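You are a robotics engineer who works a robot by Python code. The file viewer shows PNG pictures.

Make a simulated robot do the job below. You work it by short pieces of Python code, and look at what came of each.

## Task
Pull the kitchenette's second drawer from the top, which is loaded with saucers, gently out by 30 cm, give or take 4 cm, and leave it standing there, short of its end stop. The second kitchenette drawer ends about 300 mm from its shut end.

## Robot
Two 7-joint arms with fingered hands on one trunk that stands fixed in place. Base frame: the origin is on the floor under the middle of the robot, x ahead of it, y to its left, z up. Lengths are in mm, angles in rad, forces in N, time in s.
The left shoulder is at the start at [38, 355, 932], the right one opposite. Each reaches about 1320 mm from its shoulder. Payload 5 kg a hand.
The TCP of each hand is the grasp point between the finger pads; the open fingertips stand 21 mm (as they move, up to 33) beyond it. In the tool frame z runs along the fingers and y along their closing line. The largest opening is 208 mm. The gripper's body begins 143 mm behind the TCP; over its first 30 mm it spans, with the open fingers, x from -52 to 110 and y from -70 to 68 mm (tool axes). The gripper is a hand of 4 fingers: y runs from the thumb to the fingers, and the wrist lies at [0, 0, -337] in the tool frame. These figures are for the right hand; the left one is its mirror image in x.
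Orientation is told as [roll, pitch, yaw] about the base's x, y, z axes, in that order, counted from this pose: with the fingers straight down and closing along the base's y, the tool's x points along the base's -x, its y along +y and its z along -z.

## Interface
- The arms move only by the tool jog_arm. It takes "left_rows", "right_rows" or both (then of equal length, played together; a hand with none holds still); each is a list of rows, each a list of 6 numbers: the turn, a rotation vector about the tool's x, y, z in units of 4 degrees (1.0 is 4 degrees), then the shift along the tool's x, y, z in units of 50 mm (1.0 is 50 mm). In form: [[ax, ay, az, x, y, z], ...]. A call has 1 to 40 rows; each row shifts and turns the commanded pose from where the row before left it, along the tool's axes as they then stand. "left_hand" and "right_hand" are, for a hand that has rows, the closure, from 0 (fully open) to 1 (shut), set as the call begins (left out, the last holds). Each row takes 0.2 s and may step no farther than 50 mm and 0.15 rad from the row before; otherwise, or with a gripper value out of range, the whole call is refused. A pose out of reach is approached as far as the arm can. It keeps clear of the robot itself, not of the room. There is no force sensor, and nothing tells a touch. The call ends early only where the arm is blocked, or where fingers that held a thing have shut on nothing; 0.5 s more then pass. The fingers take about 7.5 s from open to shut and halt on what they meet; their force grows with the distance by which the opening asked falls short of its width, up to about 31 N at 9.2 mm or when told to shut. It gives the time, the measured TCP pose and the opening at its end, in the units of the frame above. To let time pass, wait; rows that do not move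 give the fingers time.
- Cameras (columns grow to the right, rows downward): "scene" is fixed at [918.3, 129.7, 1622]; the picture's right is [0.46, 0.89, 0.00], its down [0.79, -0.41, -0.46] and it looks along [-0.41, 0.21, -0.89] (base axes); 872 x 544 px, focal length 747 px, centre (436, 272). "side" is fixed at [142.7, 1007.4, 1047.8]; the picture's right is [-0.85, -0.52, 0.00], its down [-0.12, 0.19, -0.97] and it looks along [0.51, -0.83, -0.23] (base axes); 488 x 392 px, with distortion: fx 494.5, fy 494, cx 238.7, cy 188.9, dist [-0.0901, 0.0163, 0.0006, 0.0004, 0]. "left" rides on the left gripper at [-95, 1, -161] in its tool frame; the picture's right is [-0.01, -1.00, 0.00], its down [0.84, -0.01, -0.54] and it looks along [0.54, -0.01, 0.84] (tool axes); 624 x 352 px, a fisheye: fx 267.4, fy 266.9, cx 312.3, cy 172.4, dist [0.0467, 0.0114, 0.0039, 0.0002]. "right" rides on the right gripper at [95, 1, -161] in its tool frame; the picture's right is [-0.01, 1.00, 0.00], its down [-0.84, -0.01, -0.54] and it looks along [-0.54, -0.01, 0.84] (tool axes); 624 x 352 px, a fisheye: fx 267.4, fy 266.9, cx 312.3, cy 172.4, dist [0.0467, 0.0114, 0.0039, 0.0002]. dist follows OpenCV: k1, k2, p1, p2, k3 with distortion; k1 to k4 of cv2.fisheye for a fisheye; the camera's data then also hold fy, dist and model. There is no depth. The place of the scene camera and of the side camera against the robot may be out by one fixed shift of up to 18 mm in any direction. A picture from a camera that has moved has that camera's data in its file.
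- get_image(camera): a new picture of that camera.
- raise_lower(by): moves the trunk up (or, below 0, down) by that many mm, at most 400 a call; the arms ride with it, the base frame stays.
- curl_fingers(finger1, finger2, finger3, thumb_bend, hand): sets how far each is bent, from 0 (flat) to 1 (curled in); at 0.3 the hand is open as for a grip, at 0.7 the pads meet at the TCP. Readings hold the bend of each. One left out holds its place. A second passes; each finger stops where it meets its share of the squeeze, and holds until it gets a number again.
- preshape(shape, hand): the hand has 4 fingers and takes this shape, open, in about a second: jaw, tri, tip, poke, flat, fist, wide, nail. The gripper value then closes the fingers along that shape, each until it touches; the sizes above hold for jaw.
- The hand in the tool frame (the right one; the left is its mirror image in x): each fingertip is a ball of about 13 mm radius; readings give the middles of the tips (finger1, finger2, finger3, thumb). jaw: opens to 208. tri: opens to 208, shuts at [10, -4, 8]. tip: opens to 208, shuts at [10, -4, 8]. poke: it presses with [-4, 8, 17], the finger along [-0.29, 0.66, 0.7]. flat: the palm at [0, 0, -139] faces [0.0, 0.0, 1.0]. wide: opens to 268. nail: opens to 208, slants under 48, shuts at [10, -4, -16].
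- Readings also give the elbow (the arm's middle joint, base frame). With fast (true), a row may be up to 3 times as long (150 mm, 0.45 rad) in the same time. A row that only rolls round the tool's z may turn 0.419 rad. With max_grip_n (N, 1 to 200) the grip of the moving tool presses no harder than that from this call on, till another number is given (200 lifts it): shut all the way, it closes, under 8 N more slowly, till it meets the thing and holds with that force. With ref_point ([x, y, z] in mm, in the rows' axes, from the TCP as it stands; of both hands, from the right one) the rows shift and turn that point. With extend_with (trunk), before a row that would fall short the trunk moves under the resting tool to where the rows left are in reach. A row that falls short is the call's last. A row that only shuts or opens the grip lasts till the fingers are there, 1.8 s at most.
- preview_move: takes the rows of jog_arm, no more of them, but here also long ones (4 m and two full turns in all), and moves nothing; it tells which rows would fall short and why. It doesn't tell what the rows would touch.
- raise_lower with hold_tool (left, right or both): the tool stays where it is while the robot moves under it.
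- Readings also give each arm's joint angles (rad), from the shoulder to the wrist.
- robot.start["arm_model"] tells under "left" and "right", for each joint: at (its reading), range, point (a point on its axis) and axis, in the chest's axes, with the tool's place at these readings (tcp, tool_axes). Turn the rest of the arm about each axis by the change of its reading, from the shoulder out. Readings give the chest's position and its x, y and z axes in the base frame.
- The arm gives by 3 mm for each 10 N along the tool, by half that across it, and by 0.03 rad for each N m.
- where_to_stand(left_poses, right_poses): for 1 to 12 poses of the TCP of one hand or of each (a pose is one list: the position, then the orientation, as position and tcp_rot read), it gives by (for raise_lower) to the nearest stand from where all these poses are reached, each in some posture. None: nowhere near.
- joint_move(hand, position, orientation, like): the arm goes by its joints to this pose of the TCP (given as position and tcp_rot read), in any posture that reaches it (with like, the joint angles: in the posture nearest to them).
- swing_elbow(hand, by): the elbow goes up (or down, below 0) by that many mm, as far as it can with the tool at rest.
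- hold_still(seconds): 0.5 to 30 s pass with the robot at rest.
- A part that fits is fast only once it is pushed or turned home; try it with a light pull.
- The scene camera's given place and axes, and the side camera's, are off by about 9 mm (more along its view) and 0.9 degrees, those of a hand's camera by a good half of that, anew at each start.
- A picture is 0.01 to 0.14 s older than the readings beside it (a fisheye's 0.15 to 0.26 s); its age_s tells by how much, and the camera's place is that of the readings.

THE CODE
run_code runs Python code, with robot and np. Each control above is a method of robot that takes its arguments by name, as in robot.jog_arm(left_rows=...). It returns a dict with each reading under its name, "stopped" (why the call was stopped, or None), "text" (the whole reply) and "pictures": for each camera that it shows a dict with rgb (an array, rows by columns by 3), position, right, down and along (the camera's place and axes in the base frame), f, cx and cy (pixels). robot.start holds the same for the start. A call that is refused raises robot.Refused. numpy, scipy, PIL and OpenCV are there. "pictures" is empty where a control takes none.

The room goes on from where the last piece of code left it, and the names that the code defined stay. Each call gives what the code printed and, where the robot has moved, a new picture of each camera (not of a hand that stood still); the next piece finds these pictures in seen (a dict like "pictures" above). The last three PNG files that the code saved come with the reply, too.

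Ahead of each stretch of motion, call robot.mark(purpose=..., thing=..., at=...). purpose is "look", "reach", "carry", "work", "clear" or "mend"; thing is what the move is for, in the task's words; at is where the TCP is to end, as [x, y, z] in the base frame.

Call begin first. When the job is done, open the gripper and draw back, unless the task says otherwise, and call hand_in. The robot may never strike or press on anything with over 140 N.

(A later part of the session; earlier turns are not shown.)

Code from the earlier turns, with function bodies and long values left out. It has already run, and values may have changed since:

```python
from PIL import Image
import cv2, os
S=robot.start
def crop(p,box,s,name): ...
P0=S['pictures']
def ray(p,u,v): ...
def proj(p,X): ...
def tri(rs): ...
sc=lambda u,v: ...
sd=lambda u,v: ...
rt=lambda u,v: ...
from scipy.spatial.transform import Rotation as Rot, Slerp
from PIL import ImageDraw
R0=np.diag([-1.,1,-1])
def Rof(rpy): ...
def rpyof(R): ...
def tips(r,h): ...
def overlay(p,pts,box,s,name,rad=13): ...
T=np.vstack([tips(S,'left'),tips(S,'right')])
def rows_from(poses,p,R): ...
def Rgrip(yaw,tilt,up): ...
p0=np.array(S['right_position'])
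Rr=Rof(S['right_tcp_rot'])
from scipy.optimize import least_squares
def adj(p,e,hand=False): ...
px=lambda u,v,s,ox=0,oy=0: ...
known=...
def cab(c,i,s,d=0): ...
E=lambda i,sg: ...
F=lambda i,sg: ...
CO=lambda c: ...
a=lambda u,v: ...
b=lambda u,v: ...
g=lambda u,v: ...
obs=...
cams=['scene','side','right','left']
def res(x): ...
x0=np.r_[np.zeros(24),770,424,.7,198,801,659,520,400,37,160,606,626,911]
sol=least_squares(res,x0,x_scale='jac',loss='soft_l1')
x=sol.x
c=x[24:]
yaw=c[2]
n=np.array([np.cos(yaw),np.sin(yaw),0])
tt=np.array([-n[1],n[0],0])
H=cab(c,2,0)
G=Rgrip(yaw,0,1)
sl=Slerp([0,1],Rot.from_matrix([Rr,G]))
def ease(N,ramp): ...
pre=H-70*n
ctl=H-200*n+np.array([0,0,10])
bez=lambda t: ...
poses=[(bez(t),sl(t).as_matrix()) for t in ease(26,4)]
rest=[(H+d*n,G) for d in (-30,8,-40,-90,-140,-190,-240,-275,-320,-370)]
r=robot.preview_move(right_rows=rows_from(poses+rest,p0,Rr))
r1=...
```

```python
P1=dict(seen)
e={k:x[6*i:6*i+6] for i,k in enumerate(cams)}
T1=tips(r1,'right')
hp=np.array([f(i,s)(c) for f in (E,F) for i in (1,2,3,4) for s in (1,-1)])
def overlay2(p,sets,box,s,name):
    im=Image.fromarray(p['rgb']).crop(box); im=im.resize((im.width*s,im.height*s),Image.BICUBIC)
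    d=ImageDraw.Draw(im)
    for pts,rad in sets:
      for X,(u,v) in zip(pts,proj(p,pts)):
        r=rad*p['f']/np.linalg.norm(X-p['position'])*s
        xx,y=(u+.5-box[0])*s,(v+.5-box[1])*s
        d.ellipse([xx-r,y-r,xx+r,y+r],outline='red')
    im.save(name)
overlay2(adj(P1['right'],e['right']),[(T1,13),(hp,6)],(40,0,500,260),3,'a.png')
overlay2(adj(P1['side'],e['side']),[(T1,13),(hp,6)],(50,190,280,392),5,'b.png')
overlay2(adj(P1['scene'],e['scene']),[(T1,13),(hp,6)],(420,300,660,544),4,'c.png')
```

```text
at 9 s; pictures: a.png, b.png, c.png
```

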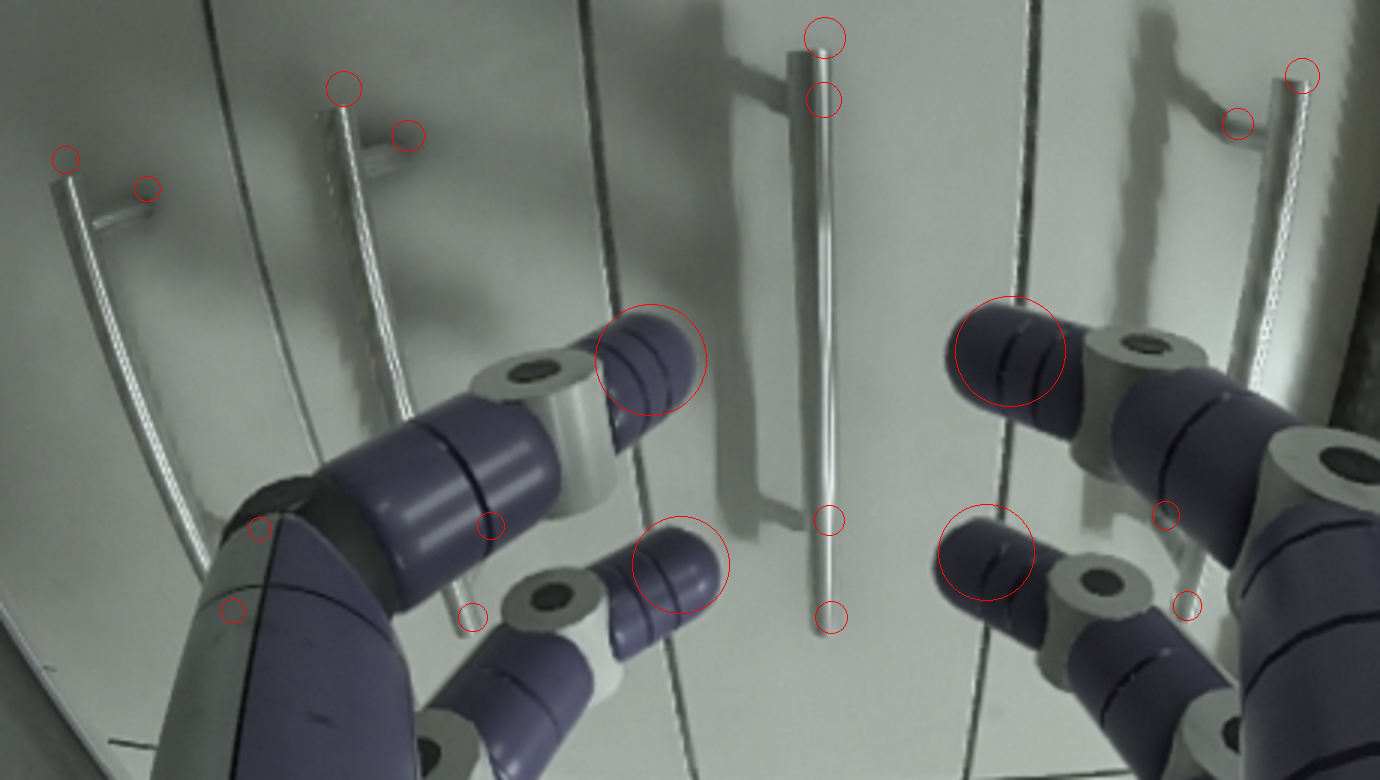

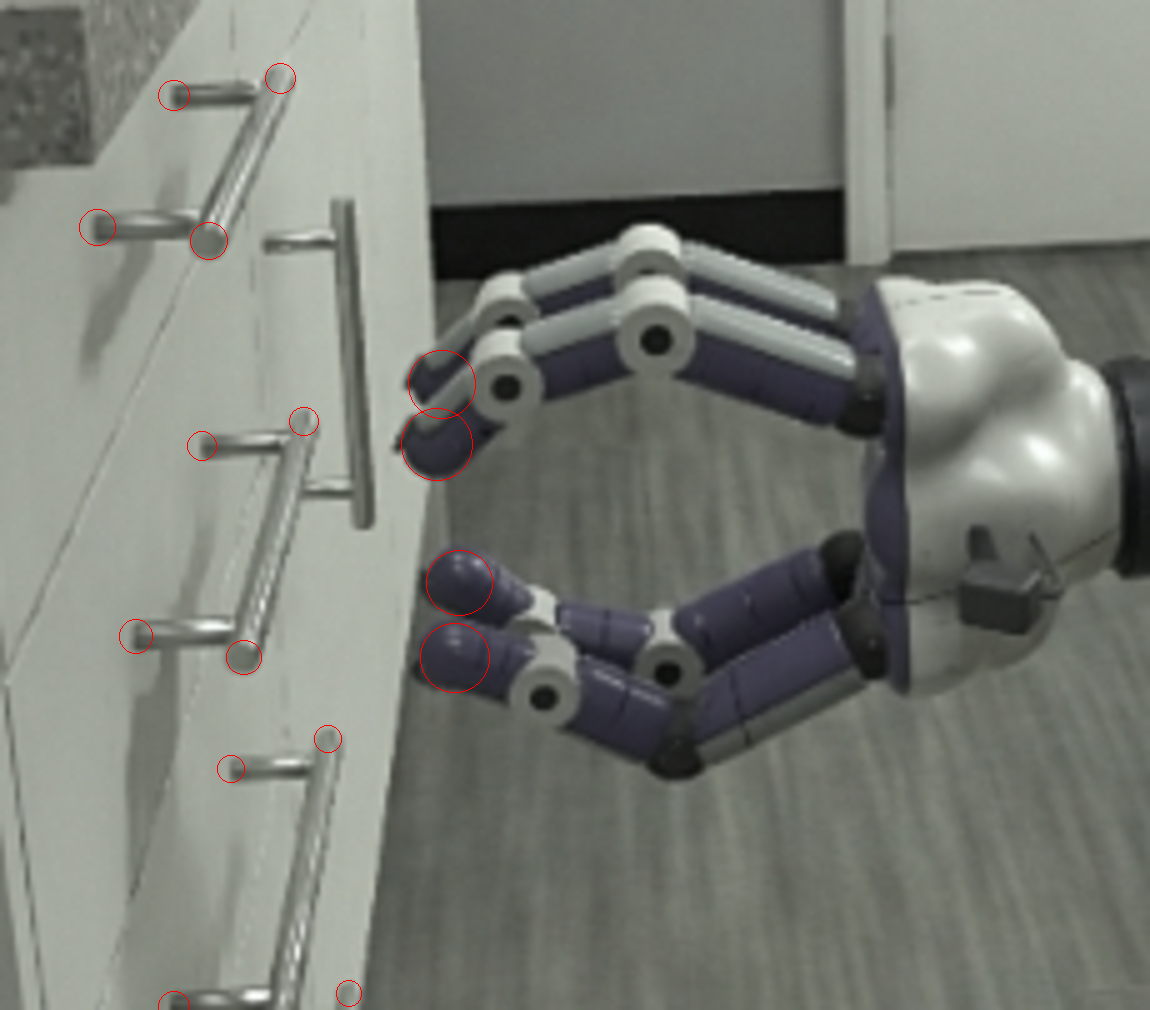

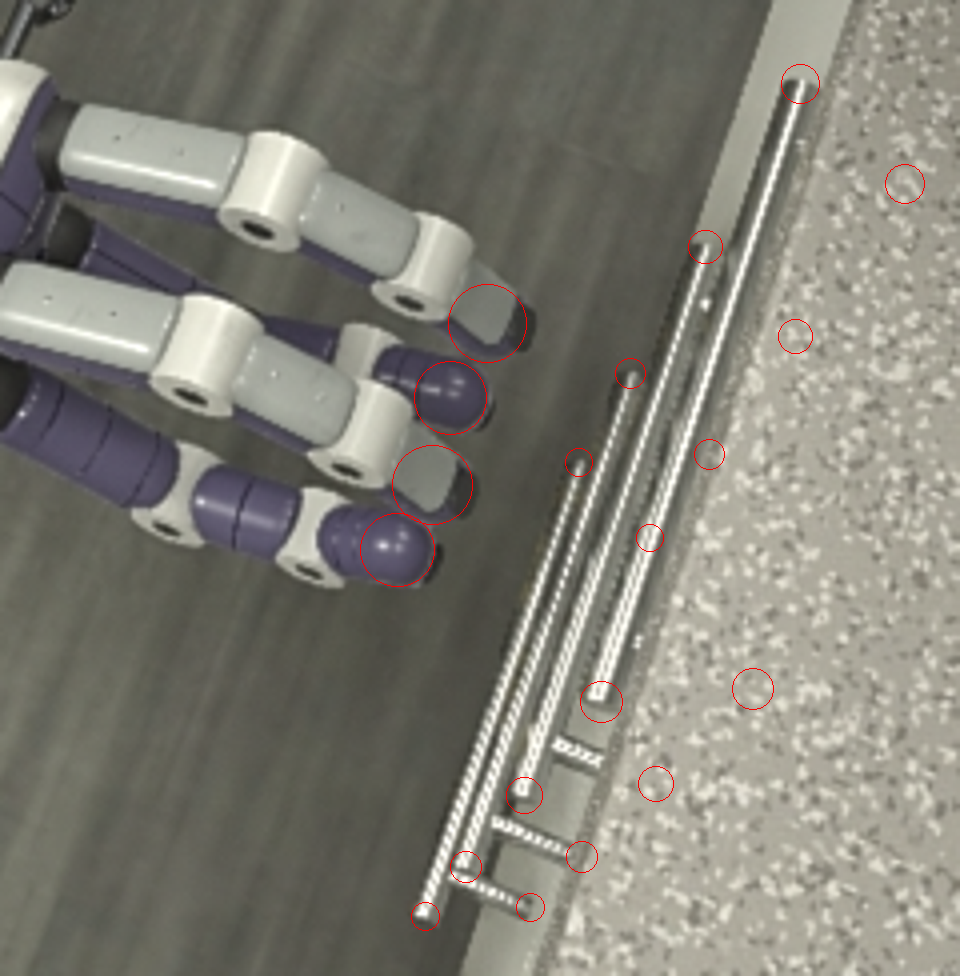

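```python
h=lambda u,v:px(u,v,3,40,0); b5=lambda u,v:px(u,v,5,50,190); a4=lambda u,v:px(u,v,4,420,300)
obs+=[('right',P1['right'],E(2,1),h(808,54),.7),('right',P1['right'],E(2,-1),h(823,630),.8),('right',P1['right'],E(1,1),h(1291,82),.7),('right',P1['right'],E(1,-1),h(1183,614),1),
('right',P1['right'],E(3,1),h(336,110),.7),('right',P1['right'],E(3,-1),h(468,632),1),('right',P1['right'],E(4,1),h(62,181),.7),('right',P1['right'],F(4,1),h(150,209),1.2)]
known+=[('right',P1['right'],T1[3],h(643,366),1.2),('right',P1['right'],T1[2],h(673,574),1.2),('right',P1['right'],T1[0],h(1000,357),1.2),('right',P1['right'],T1[1],h(981,564),1.2),
('side',P1['side'],T1[0],b5(438,442),.7),('side',P1['side'],T1[2],b5(460,583),.7),('side',P1['side'],T1[3],b5(455,657),.7),
('scene',P1['scene'],T1[0],a4(488,322),.8),('scene',P1['scene'],T1[1],a4(431,483),.8),('scene',P1['scene'],T1[3],a4(452,396),.8),('scene',P1['scene'],T1[2],a4(397,548),.8)]
sol=least_squares(res,x,x_scale='jac',loss='soft_l1'); x=sol.x
print(x[:24].reshape(4,6)); print(x[24:],np.degrees(x[26])); print(np.sqrt(np.diag(np.linalg.inv(sol.jac.T@sol.jac)))[24:]); print(np.abs(res(x)).max(),res(x).std())
c=x[24:]; e={k:x[6*i:6*i+6] for i,k in enumerate(cams)}
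H2=cab(c,2,0); print(H2,(H2-H)@n,(H2-H)@tt)
if np.linalg.norm(H2-H)<6 and abs(c[2]-yaw)<0.015:
    yaw=c[2]; n=np.array([np.cos(yaw),np.sin(yaw),0]); tt=np.array([-n[1],n[0],0]); G2=Rgrip(yaw,0,1)
    grip=H2+3*n; s2=Slerp([0,1],Rot.from_matrix([G,G2]))
    poses=[(pre+(grip-pre)*t,s2(t).as_matrix()) for t in ease(7,3)]
    r2=robot.jog_arm(right_rows=rows_from(poses,pre,G),right_hand=0.83); print(r2['text'],grip)
    if r2['stopped'] is None and np.linalg.norm(np.array(r2['right_position'])-grip)<4:
        r3=robot.jog_arm(right_rows=[[0]*6],right_hand=1.0); print(r3['text'])
```

```text
[[ 6.71  -5.457 -6.641 -0.014  0.013  0.004]
 [-0.515  3.316 -1.834 -0.002  0.002  0.002]
 [-0.91   1.517 -1.775  0.002  0.002  0.015]
 [-0.285 -2.022 -0.376  0.002 -0.     0.   ]]
[780.132 429.366   0.69  199.047 796.993 652.843 509.814 386.218  38.169 159.676 611.714 630.826 910.288] 39.548706680555604
[0.644 0.488 0.004 0.892 0.671 0.61  1.047 2.006 0.697 1.61  2.024 1.844 1.507]
2.4224513352743116 0.62409270780354
[780.132 429.366 652.843] -0.13754722293933272 -2.0037055594020607
time: 10.8
left_position: [627.3, 606.8, 1008.0]
left_tcp_rot: [-0.002, -0.001, 0.467]
left_finger_gap: 207.9
left_shape: jaw
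left_bend: [0.3, 0.3, 0.3, 0.3]
left_fingertips: [[-29.6, 117.2, 8.4], [29.1, 116.5, 7.7], [29.2, -117.3, 7.5], [-28.4, -117.8, 8.0]]
left_joint angles: [-0.176, 2.389, 0.384, 1.52, -0.785, 1.625, -0.86]
left_elbow: [164.4, 691.4, 1293.7]
right_position: [782.3, 432.6, 652.1]
right_tcp_rot: [1.571, 0.003, -0.878]
right_finger_gap: 34.8
right_shape: jaw
right_bend: [0.63, 0.63, 0.63, 0.63]
right_fingertips: [[29.0, 30.1, 8.4], [-28.6, 30.0, 7.9], [-29.2, -29.7, 8.4], [29.4, -30.0, 8.7]]
right_joint angles: [1.496, -0.215, -2.002, 1.391, -0.354, -1.019, 2.066]
right_elbow: [524.2, -212.4, 845.4]
right joints allow a turn about the tool's z of: [2.094, -0.349]
trunk travel left (down, up): [-311.0, 310.0]
chest position: [18.2, 1.6, 933.3]
chest axes: [[0.9974, 0.0, -0.0718], [0.0, 1.0, 0.0], [0.0718, 0.0, 0.9974]] [782.446 431.276 652.843]
time: 12.9
left_position: [627.6, 607.1, 1007.5]
left_tcp_rot: [-0.002, 0.0, 0.467]
left_finger_gap: 207.9
left_shape: jaw
left_bend: [0.3, 0.3, 0.3, 0.3]
left_fingertips: [[-29.6, 117.2, 8.4], [29.1, 116.5, 7.7], [29.2, -117.3, 7.5], [-28.4, -117.8, 8.0]]
left_joint angles: [-0.176, 2.389, 0.384, 1.522, -0.787, 1.625, -0.86]
left_elbow: [164.7, 693.8, 1293.8]
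right_position: [782.7, 431.4, 650.6]
right_tcp_rot: [1.573, 0.001, -0.878]
right_finger_gap: 0.0
right_shape: jaw
right_bend: [0.71, 0.71, 0.72, 0.7]
right_fingertips: [[29.6, 9.2, 5.8], [-28.4, 9.9, 6.9], [-29.1, -8.0, 5.8], [29.2, -7.8, 7.0]]
right_joint angles: [1.496, -0.215, -2.002, 1.388, -0.356, -1.019, 2.066]
right_elbow: [522.6, -214.0, 841.3]
right joints allow a turn about the tool's z of: [2.094, -0.349]
trunk travel left (down, up): [-311.0, 310.0]
chest position: [18.4, 1.8, 933.2]
chest axes: [[0.9974, 0.0, -0.0721], [0.0, 1.0, -0.0002], [0.0721, 0.0002, 0.9974]]
at 13 s; pictures: scene, right, side
```

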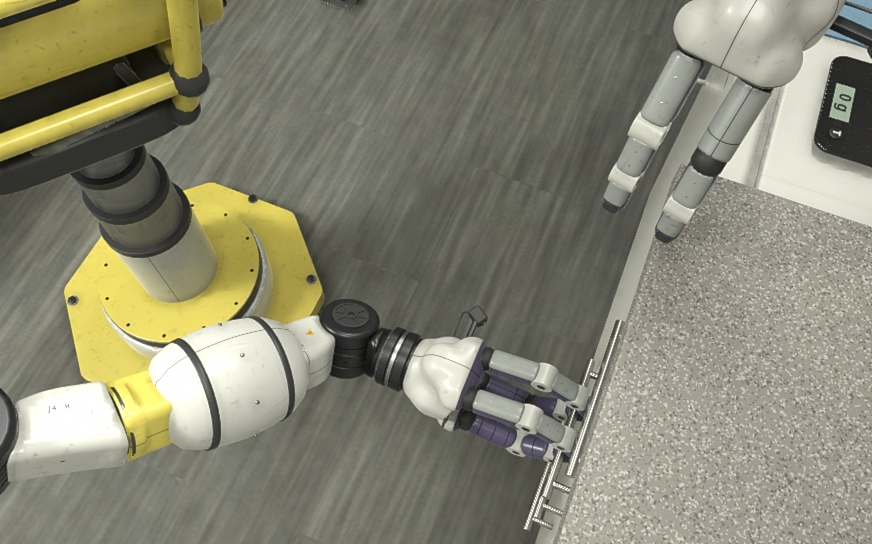

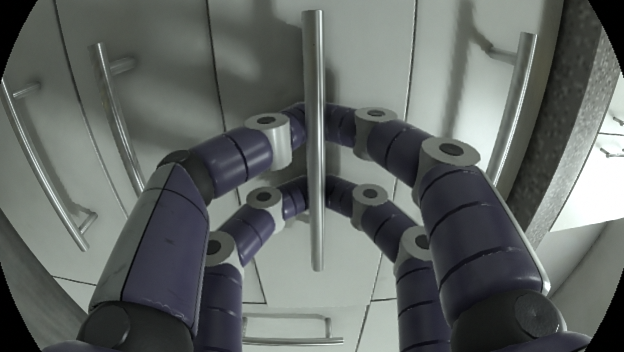

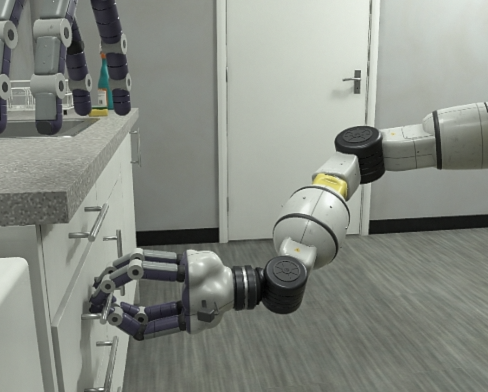

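```python
P2=dict(seen)
T2=tips(r3,'right')
def hpts(d): return np.array([f(2,s)(c)-d*n for f in (E,F) for s in (1,-1)])
overlay2(adj(P2['right'],e['right']),[(T2,13),(hpts(0),2),(hpts(8),6)],(160,0,460,320),3,'a.png')
overlay2(adj(P2['side'],e['side']),[(hpts(0),2),(hpts(8),6)],(40,220,200,370),6,'b.png')
overlay2(adj(P2['scene'],e['scene']),[(hpts(0),2),(hpts(8),6)],(480,300,660,544),4,'c.png')
```

```text
at 13 s; pictures: a.png, b.png, c.png
```

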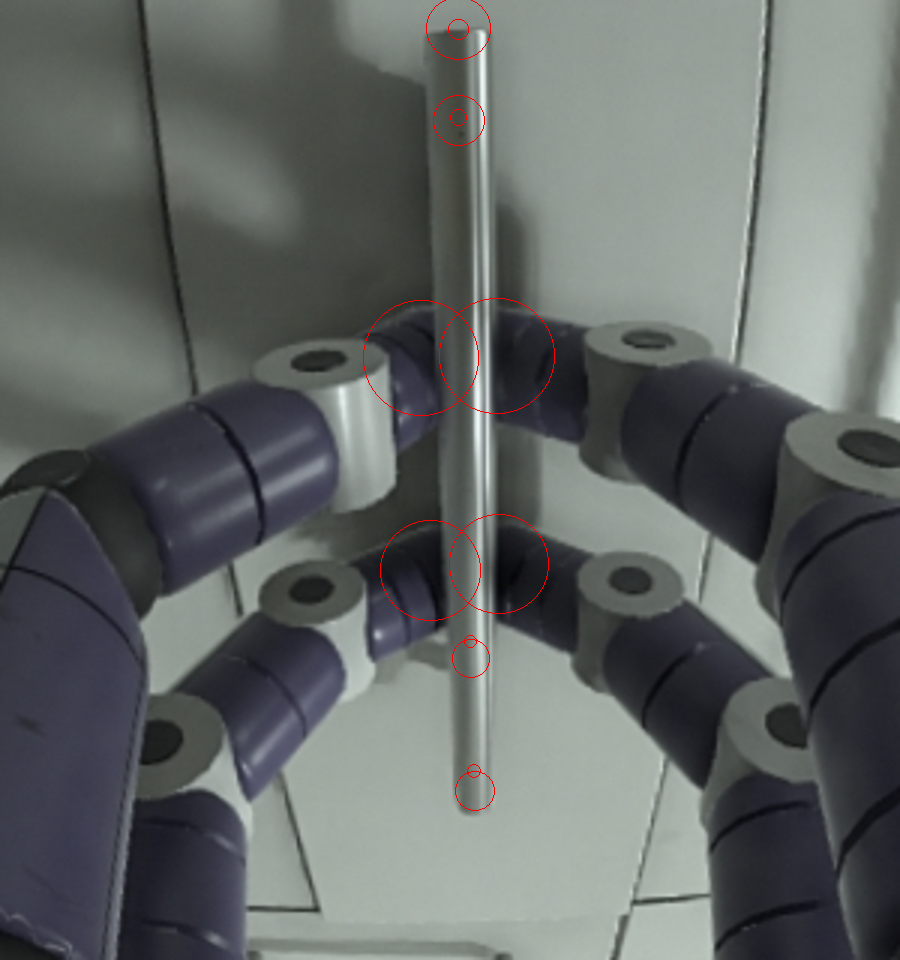

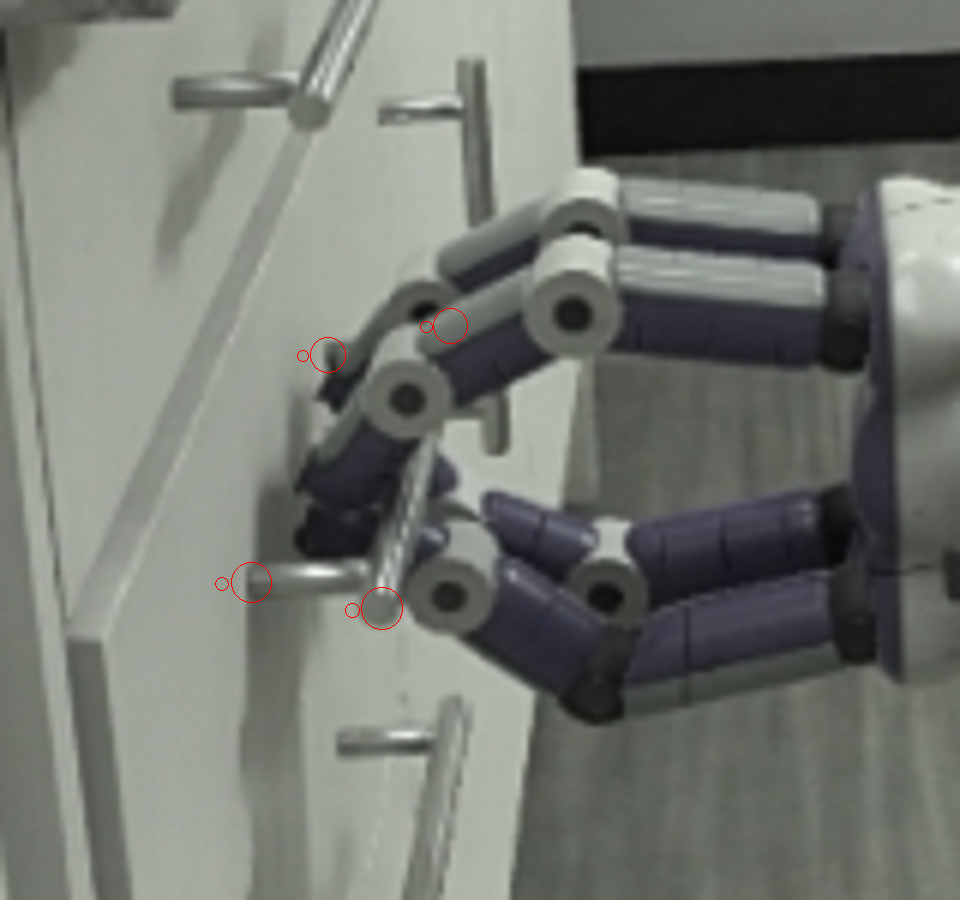

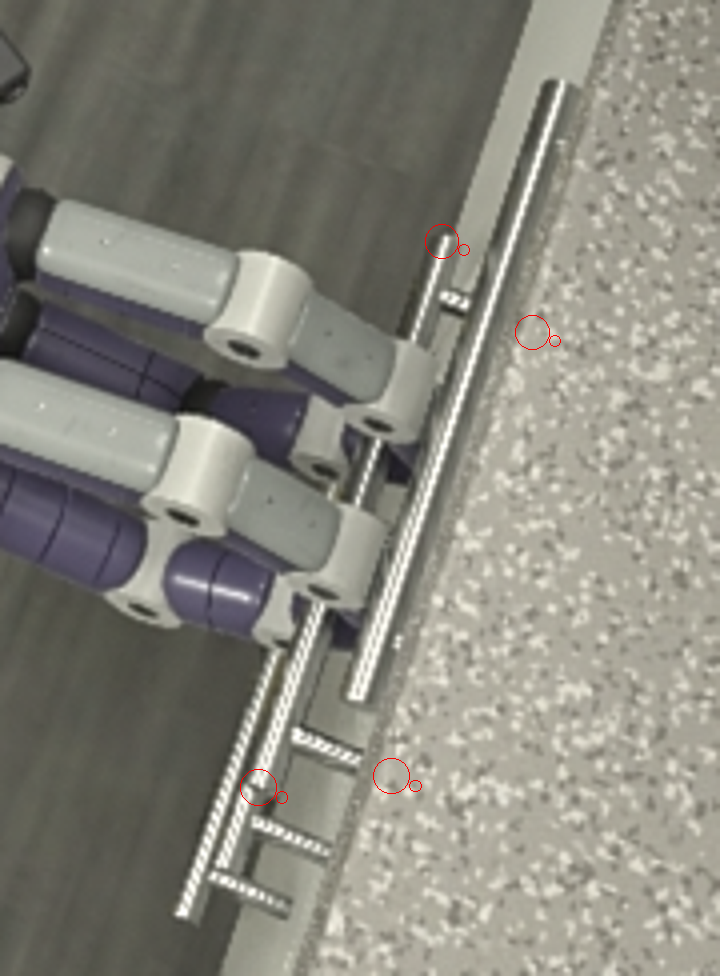

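```python
end=grip-268*n
poses=[(grip+(end-grip)*t,G2) for t in ease(36,8)]
rows=rows_from(poses,grip,G2)
r=robot.preview_move(right_rows=rows); print(r['text'], max(abs(q[5]) for q in rows)*250)
if r['text'].startswith('every row'):
    robot.mark(purpose='work',thing='second drawer from the top',at=[float(v) for v in end])
    r4=robot.jog_arm(right_rows=rows); print(r4['stopped'],r4['text'],end)
```

```text
every row is in reach
right fingertips at the last pose, as now bent (base frame): [[561.0, 286.0, 661.0], [598.0, 242.0, 662.0], [598.0, 242.0, 644.0], [561.0, 287.0, 644.0]] 46.35786348446799
None time: 20.2
left_position: [627.5, 606.9, 1007.7]
left_tcp_rot: [-0.002, 0.0, 0.467]
left_finger_gap: 207.9
left_shape: jaw
left_bend: [0.3, 0.3, 0.3, 0.3]
left_fingertips: [[-29.6, 117.2, 8.4], [29.1, 116.5, 7.7], [29.2, -117.3, 7.5], [-28.4, -117.8, 8.0]]
left_joint angles: [-0.176, 2.389, 0.384, 1.522, -0.787, 1.625, -0.86]
left_elbow: [164.9, 692.7, 1294.5]
right_position: [574.8, 261.0, 651.5]
right_tcp_rot: [1.57, -0.001, -0.883]
right_finger_gap: 0.0
right_shape: jaw
right_bend: [0.71, 0.71, 0.71, 0.7]
right_fingertips: [[29.6, 9.2, 5.8], [-28.4, 9.9, 6.9], [-29.3, -9.4, 6.3], [30.0, -9.3, 7.6]]
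right_joint angles: [1.484, 0.009, -2.096, 2.075, -0.445, -1.503, 1.936]
right_elbow: [539.5, -328.3, 833.3]
right joints allow a turn about the tool's z of: [3.142, -1.222]
trunk travel left (down, up): [-311.0, 310.0]
chest position: [18.3, 1.6, 933.6]
chest axes: [[0.9974, 0.0001, -0.0718], [-0.0001, 1.0, 0.0], [0.0718, 0.0, 0.9974]] [575.795 260.632 652.843]
at 20 s; pictures: scene, right, side
```

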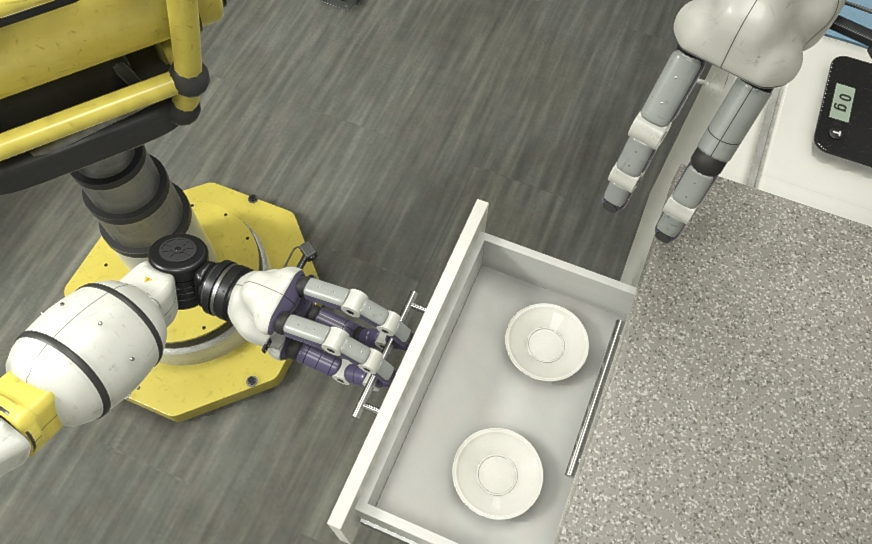

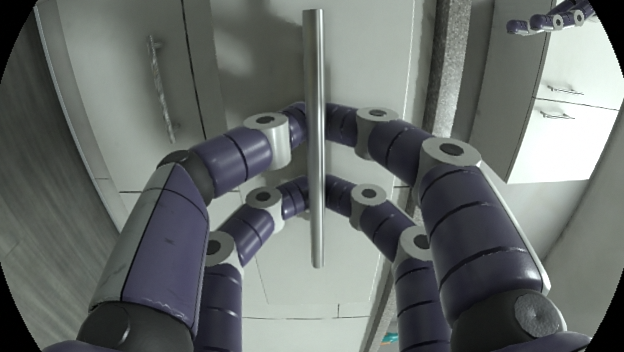

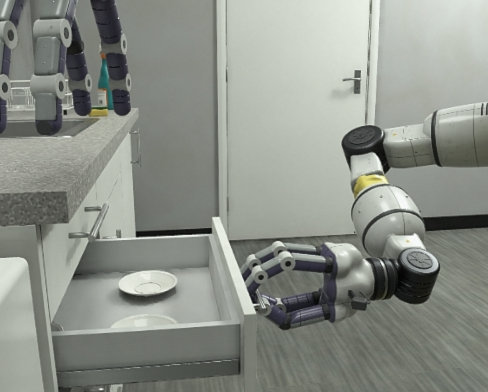

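```python
P3=dict(seen)
def travel(p,pix):
    out=[]
    for (u,v),s in zip(pix,(1,-1)):
        o,d=ray(p,u,v); X=o+d*(H2[2]-o[2])/d[2]; D=X-E(2,s)(c); out.append((round(-D@n,1),round(D@tt,1)))
    return out
print(travel(adj(P3['scene'],e['scene']),[(414.5,291.5),(356,415.5)]))
overlay2(adj(P3['side'],e['side']),[(hpts(275),6)],(180,220,340,370),5,'b.png')
overlay2(adj(P3['scene'],e['scene']),[(hpts(275),6)],(320,260,480,440),5,'c.png')
back=end-100*n
print(robot.preview_move(right_rows=rows_from([(end+(back-end)*t,G2) for t in ease(10,3)],end,G2))['text'])
```

```text
[(np.float64(273.4), np.float64(2.9)), (np.float64(273.8), np.float64(3.8))]
every row is in reach
right fingertips at the last pose, as now bent (base frame): [[484.0, 223.0, 661.0], [521.0, 178.0, 662.0], [521.0, 178.0, 643.0], [485.0, 225.0, 643.0]]
at 20 s; pictures: scene, side, b.png, c.png
```

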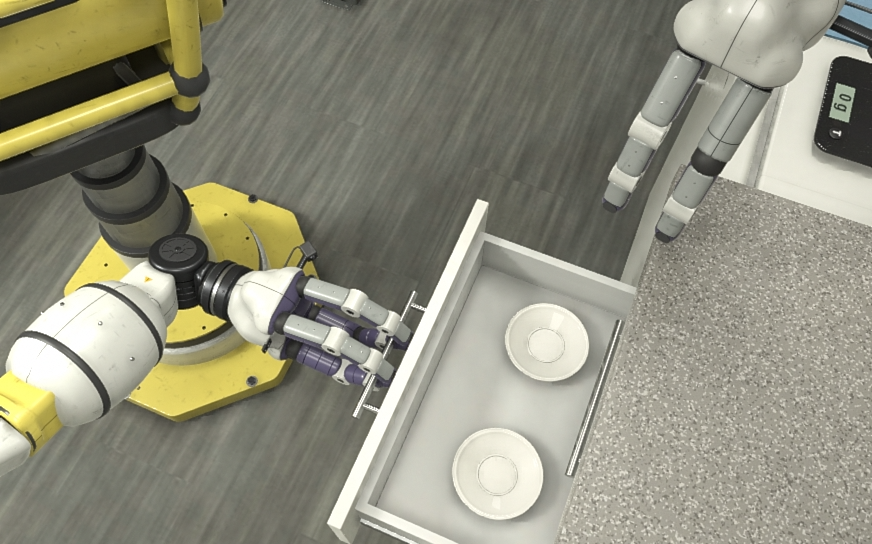

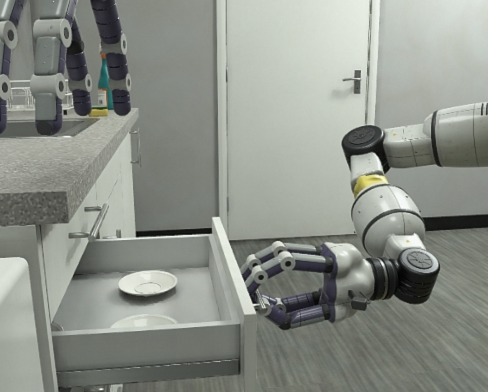

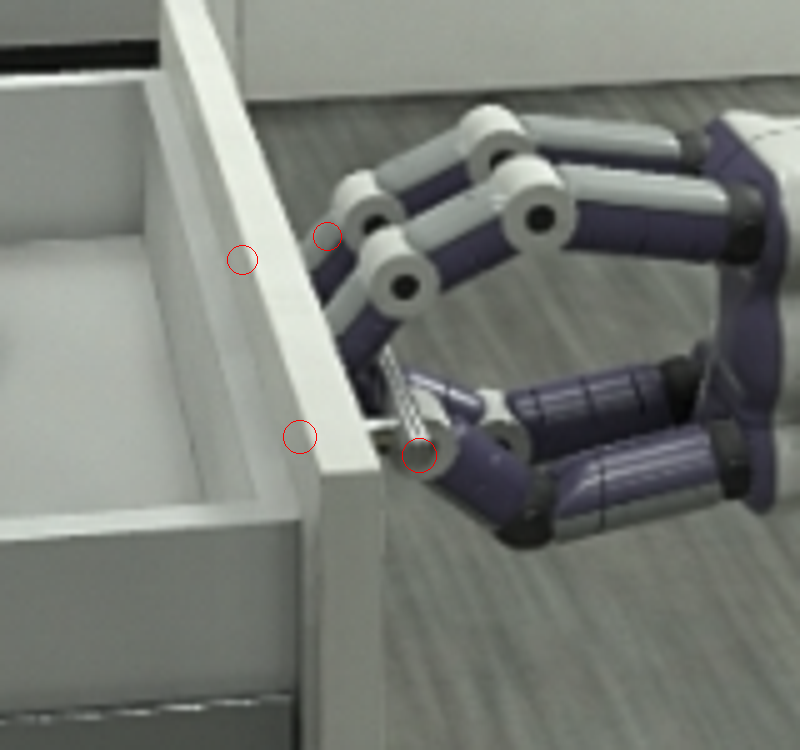

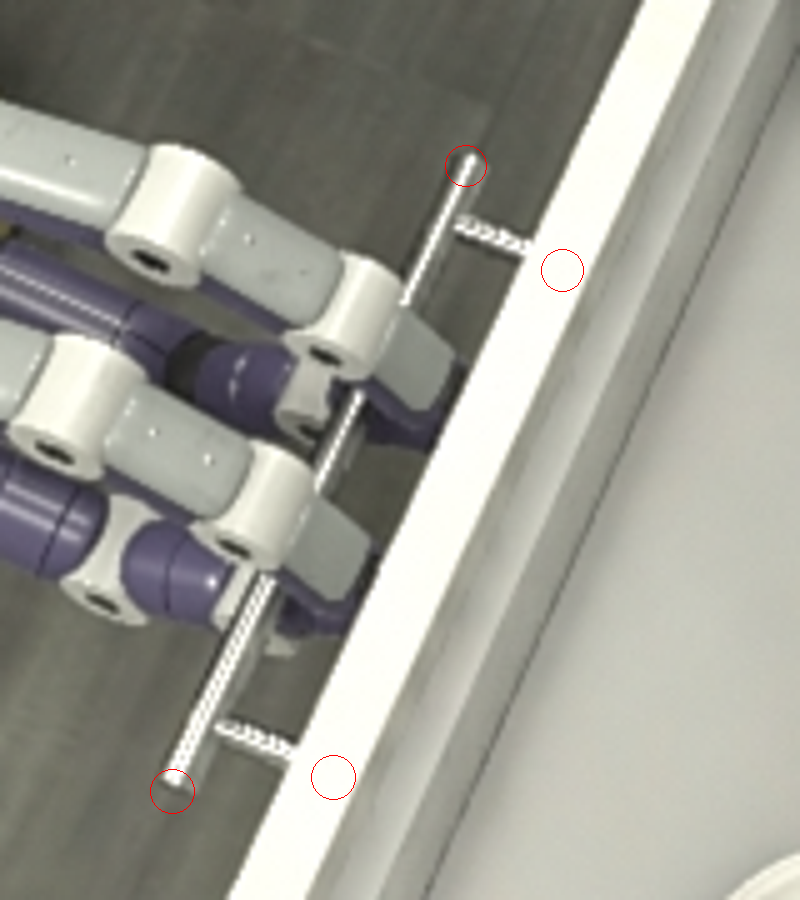

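```python
robot.mark(purpose='clear',thing='handle of the second drawer from the top',at=[float(v) for v in back])
r5=robot.jog_arm(right_rows=[[0]*6],right_hand=0.79); print(r5['stopped'],r5['right_finger_gap'],r5['right_fingertips'],r5['right_position'])
if r5['right_finger_gap']>28:
    r6=robot.jog_arm(right_rows=rows_from([(end+(back-end)*t,G2) for t in ease(10,3)],end,G2),right_hand=0.5); print(r6['stopped'],r6['text'])
```

```text
None 43.8 [[28.6, 34.0, 8.0], [-28.8, 34.7, 7.8], [-29.3, -34.2, 7.8], [30.6, -35.2, 8.0]] [574.9, 259.4, 650.7]
None time: 23.7
left_position: [627.3, 606.9, 1008.0]
left_tcp_rot: [-0.002, -0.001, 0.467]
left_finger_gap: 207.9
left_shape: jaw
left_bend: [0.3, 0.3, 0.3, 0.3]
left_fingertips: [[-29.6, 117.2, 8.4], [29.1, 116.5, 7.7], [29.2, -117.3, 7.5], [-28.4, -117.8, 8.0]]
left_joint angles: [-0.176, 2.389, 0.384, 1.522, -0.785, 1.625, -0.86]
left_elbow: [164.9, 692.7, 1294.5]
right_position: [496.8, 197.0, 651.1]
right_tcp_rot: [1.571, 0.0, -0.881]
right_finger_gap: 103.3
right_shape: jaw
right_bend: [0.5, 0.5, 0.5, 0.5]
right_fingertips: [[29.4, 63.8, 8.9], [-29.2, 64.5, 7.4], [-29.0, -64.9, 7.9], [29.7, -66.5, 8.1]]
right_joint angles: [1.428, 0.058, -2.152, 2.272, -0.539, -1.669, 1.857]
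right_elbow: [533.5, -352.7, 799.6]
right joints allow a turn about the tool's z of: [3.142, -1.396]
trunk travel left (down, up): [-311.0, 310.0]
chest position: [18.2, 1.7, 933.5]
chest axes: [[0.9974, 0.0, -0.0717], [0.0, 1.0, -0.0001], [0.0717, 0.0001, 0.9974]]
at 24 s; pictures: scene, right, side
```

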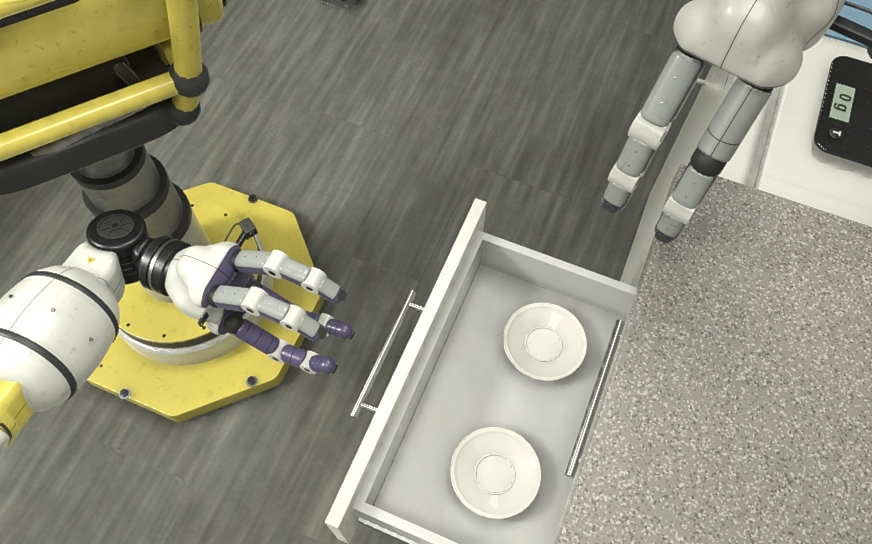

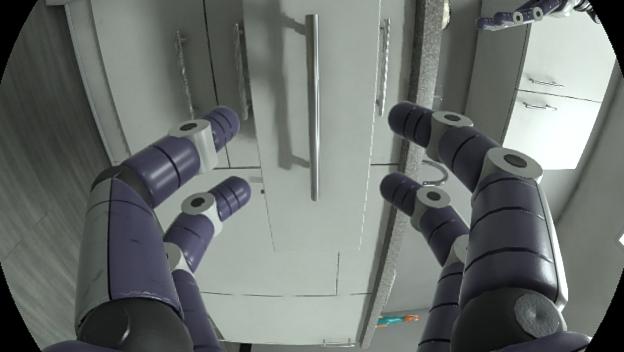

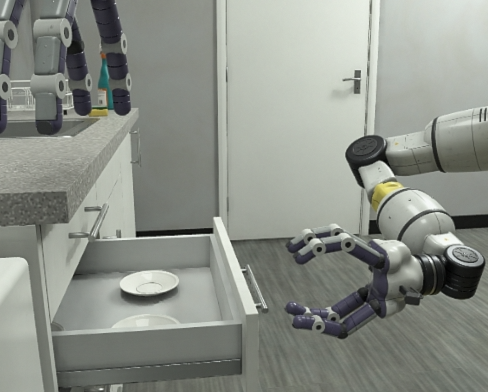

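```python
import time
P4=dict(seen); time.sleep(2)
q=robot.get_image(camera='scene'); q2=robot.get_image(camera='side')
A=cv2.cvtColor(P4['scene']['rgb'],cv2.COLOR_RGB2GRAY)[280:530,360:570].astype(np.float32)
B=cv2.cvtColor(q['pictures']['scene']['rgb'],cv2.COLOR_RGB2GRAY)[280:530,360:570].astype(np.float32)
C=cv2.cvtColor(P3['scene']['rgb'],cv2.COLOR_RGB2GRAY)[280:530,360:570].astype(np.float32)
print('drift px',cv2.phaseCorrelate(A,B),'on release',cv2.phaseCorrelate(C,A))
print(travel(adj(P4['scene'],e['scene']),[(413,291),(353.5,415)]))
overlay2(adj(q2['pictures']['side'],e['side']),[(hpts(277)[:2],6)],(180,220,340,370),5,'b.png')
overlay2(adj(q['pictures']['scene'],e['scene']),[(hpts(277)[:2],6)],(300,180,660,544),3,'c.png')
```

```text
drift px ((-0.01659206072223185, 0.0028738704140636173), 0.9947926224602593) on release ((-1.539476873616806, -0.8318773703902593), 0.7986483013011791)
[(np.float64(275.7), np.float64(2.8)), (np.float64(277.1), np.float64(3.1))]
at 24 s; pictures: b.png, c.png
```

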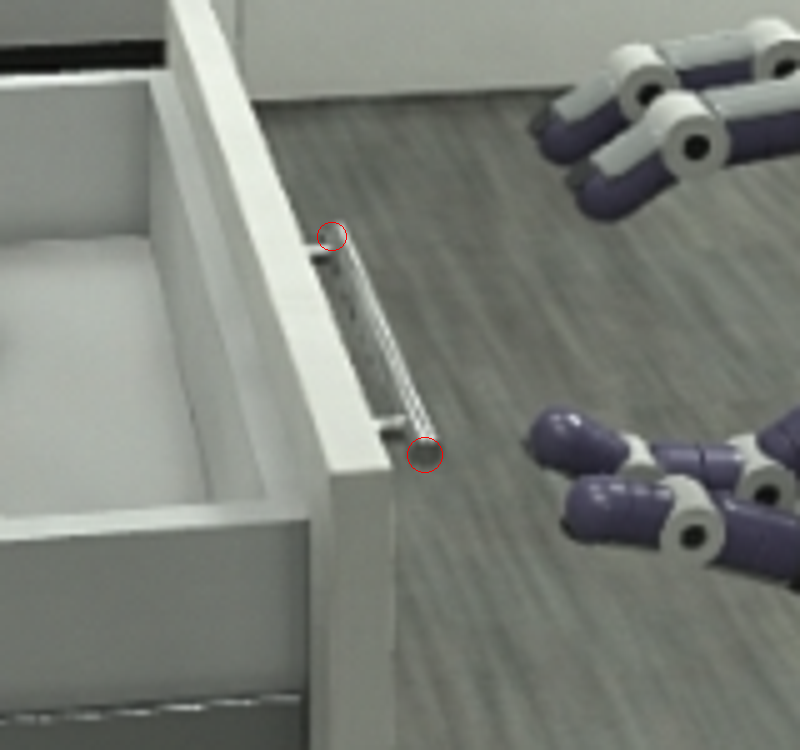

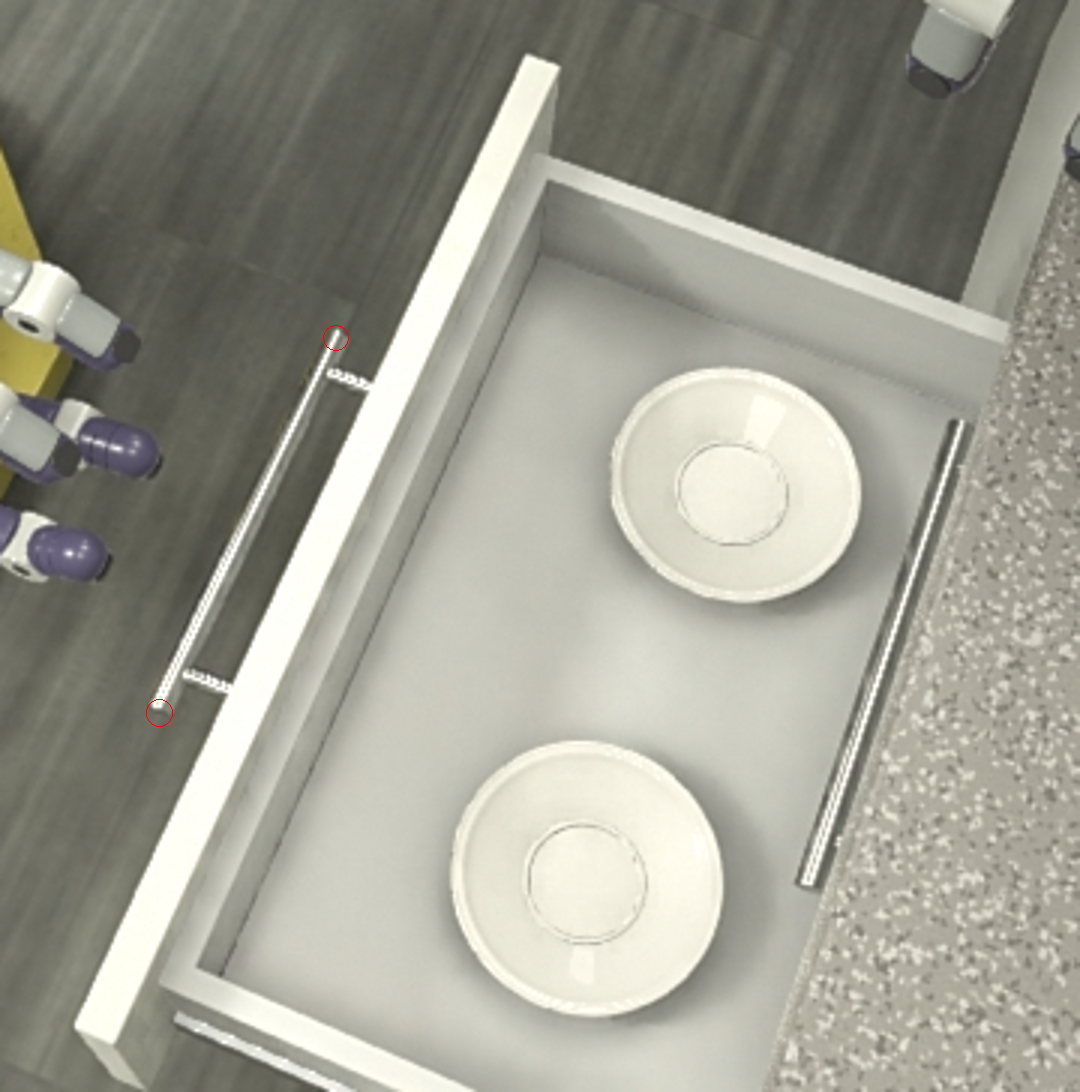

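Request:
hand_in()

```text
Handed in.
```

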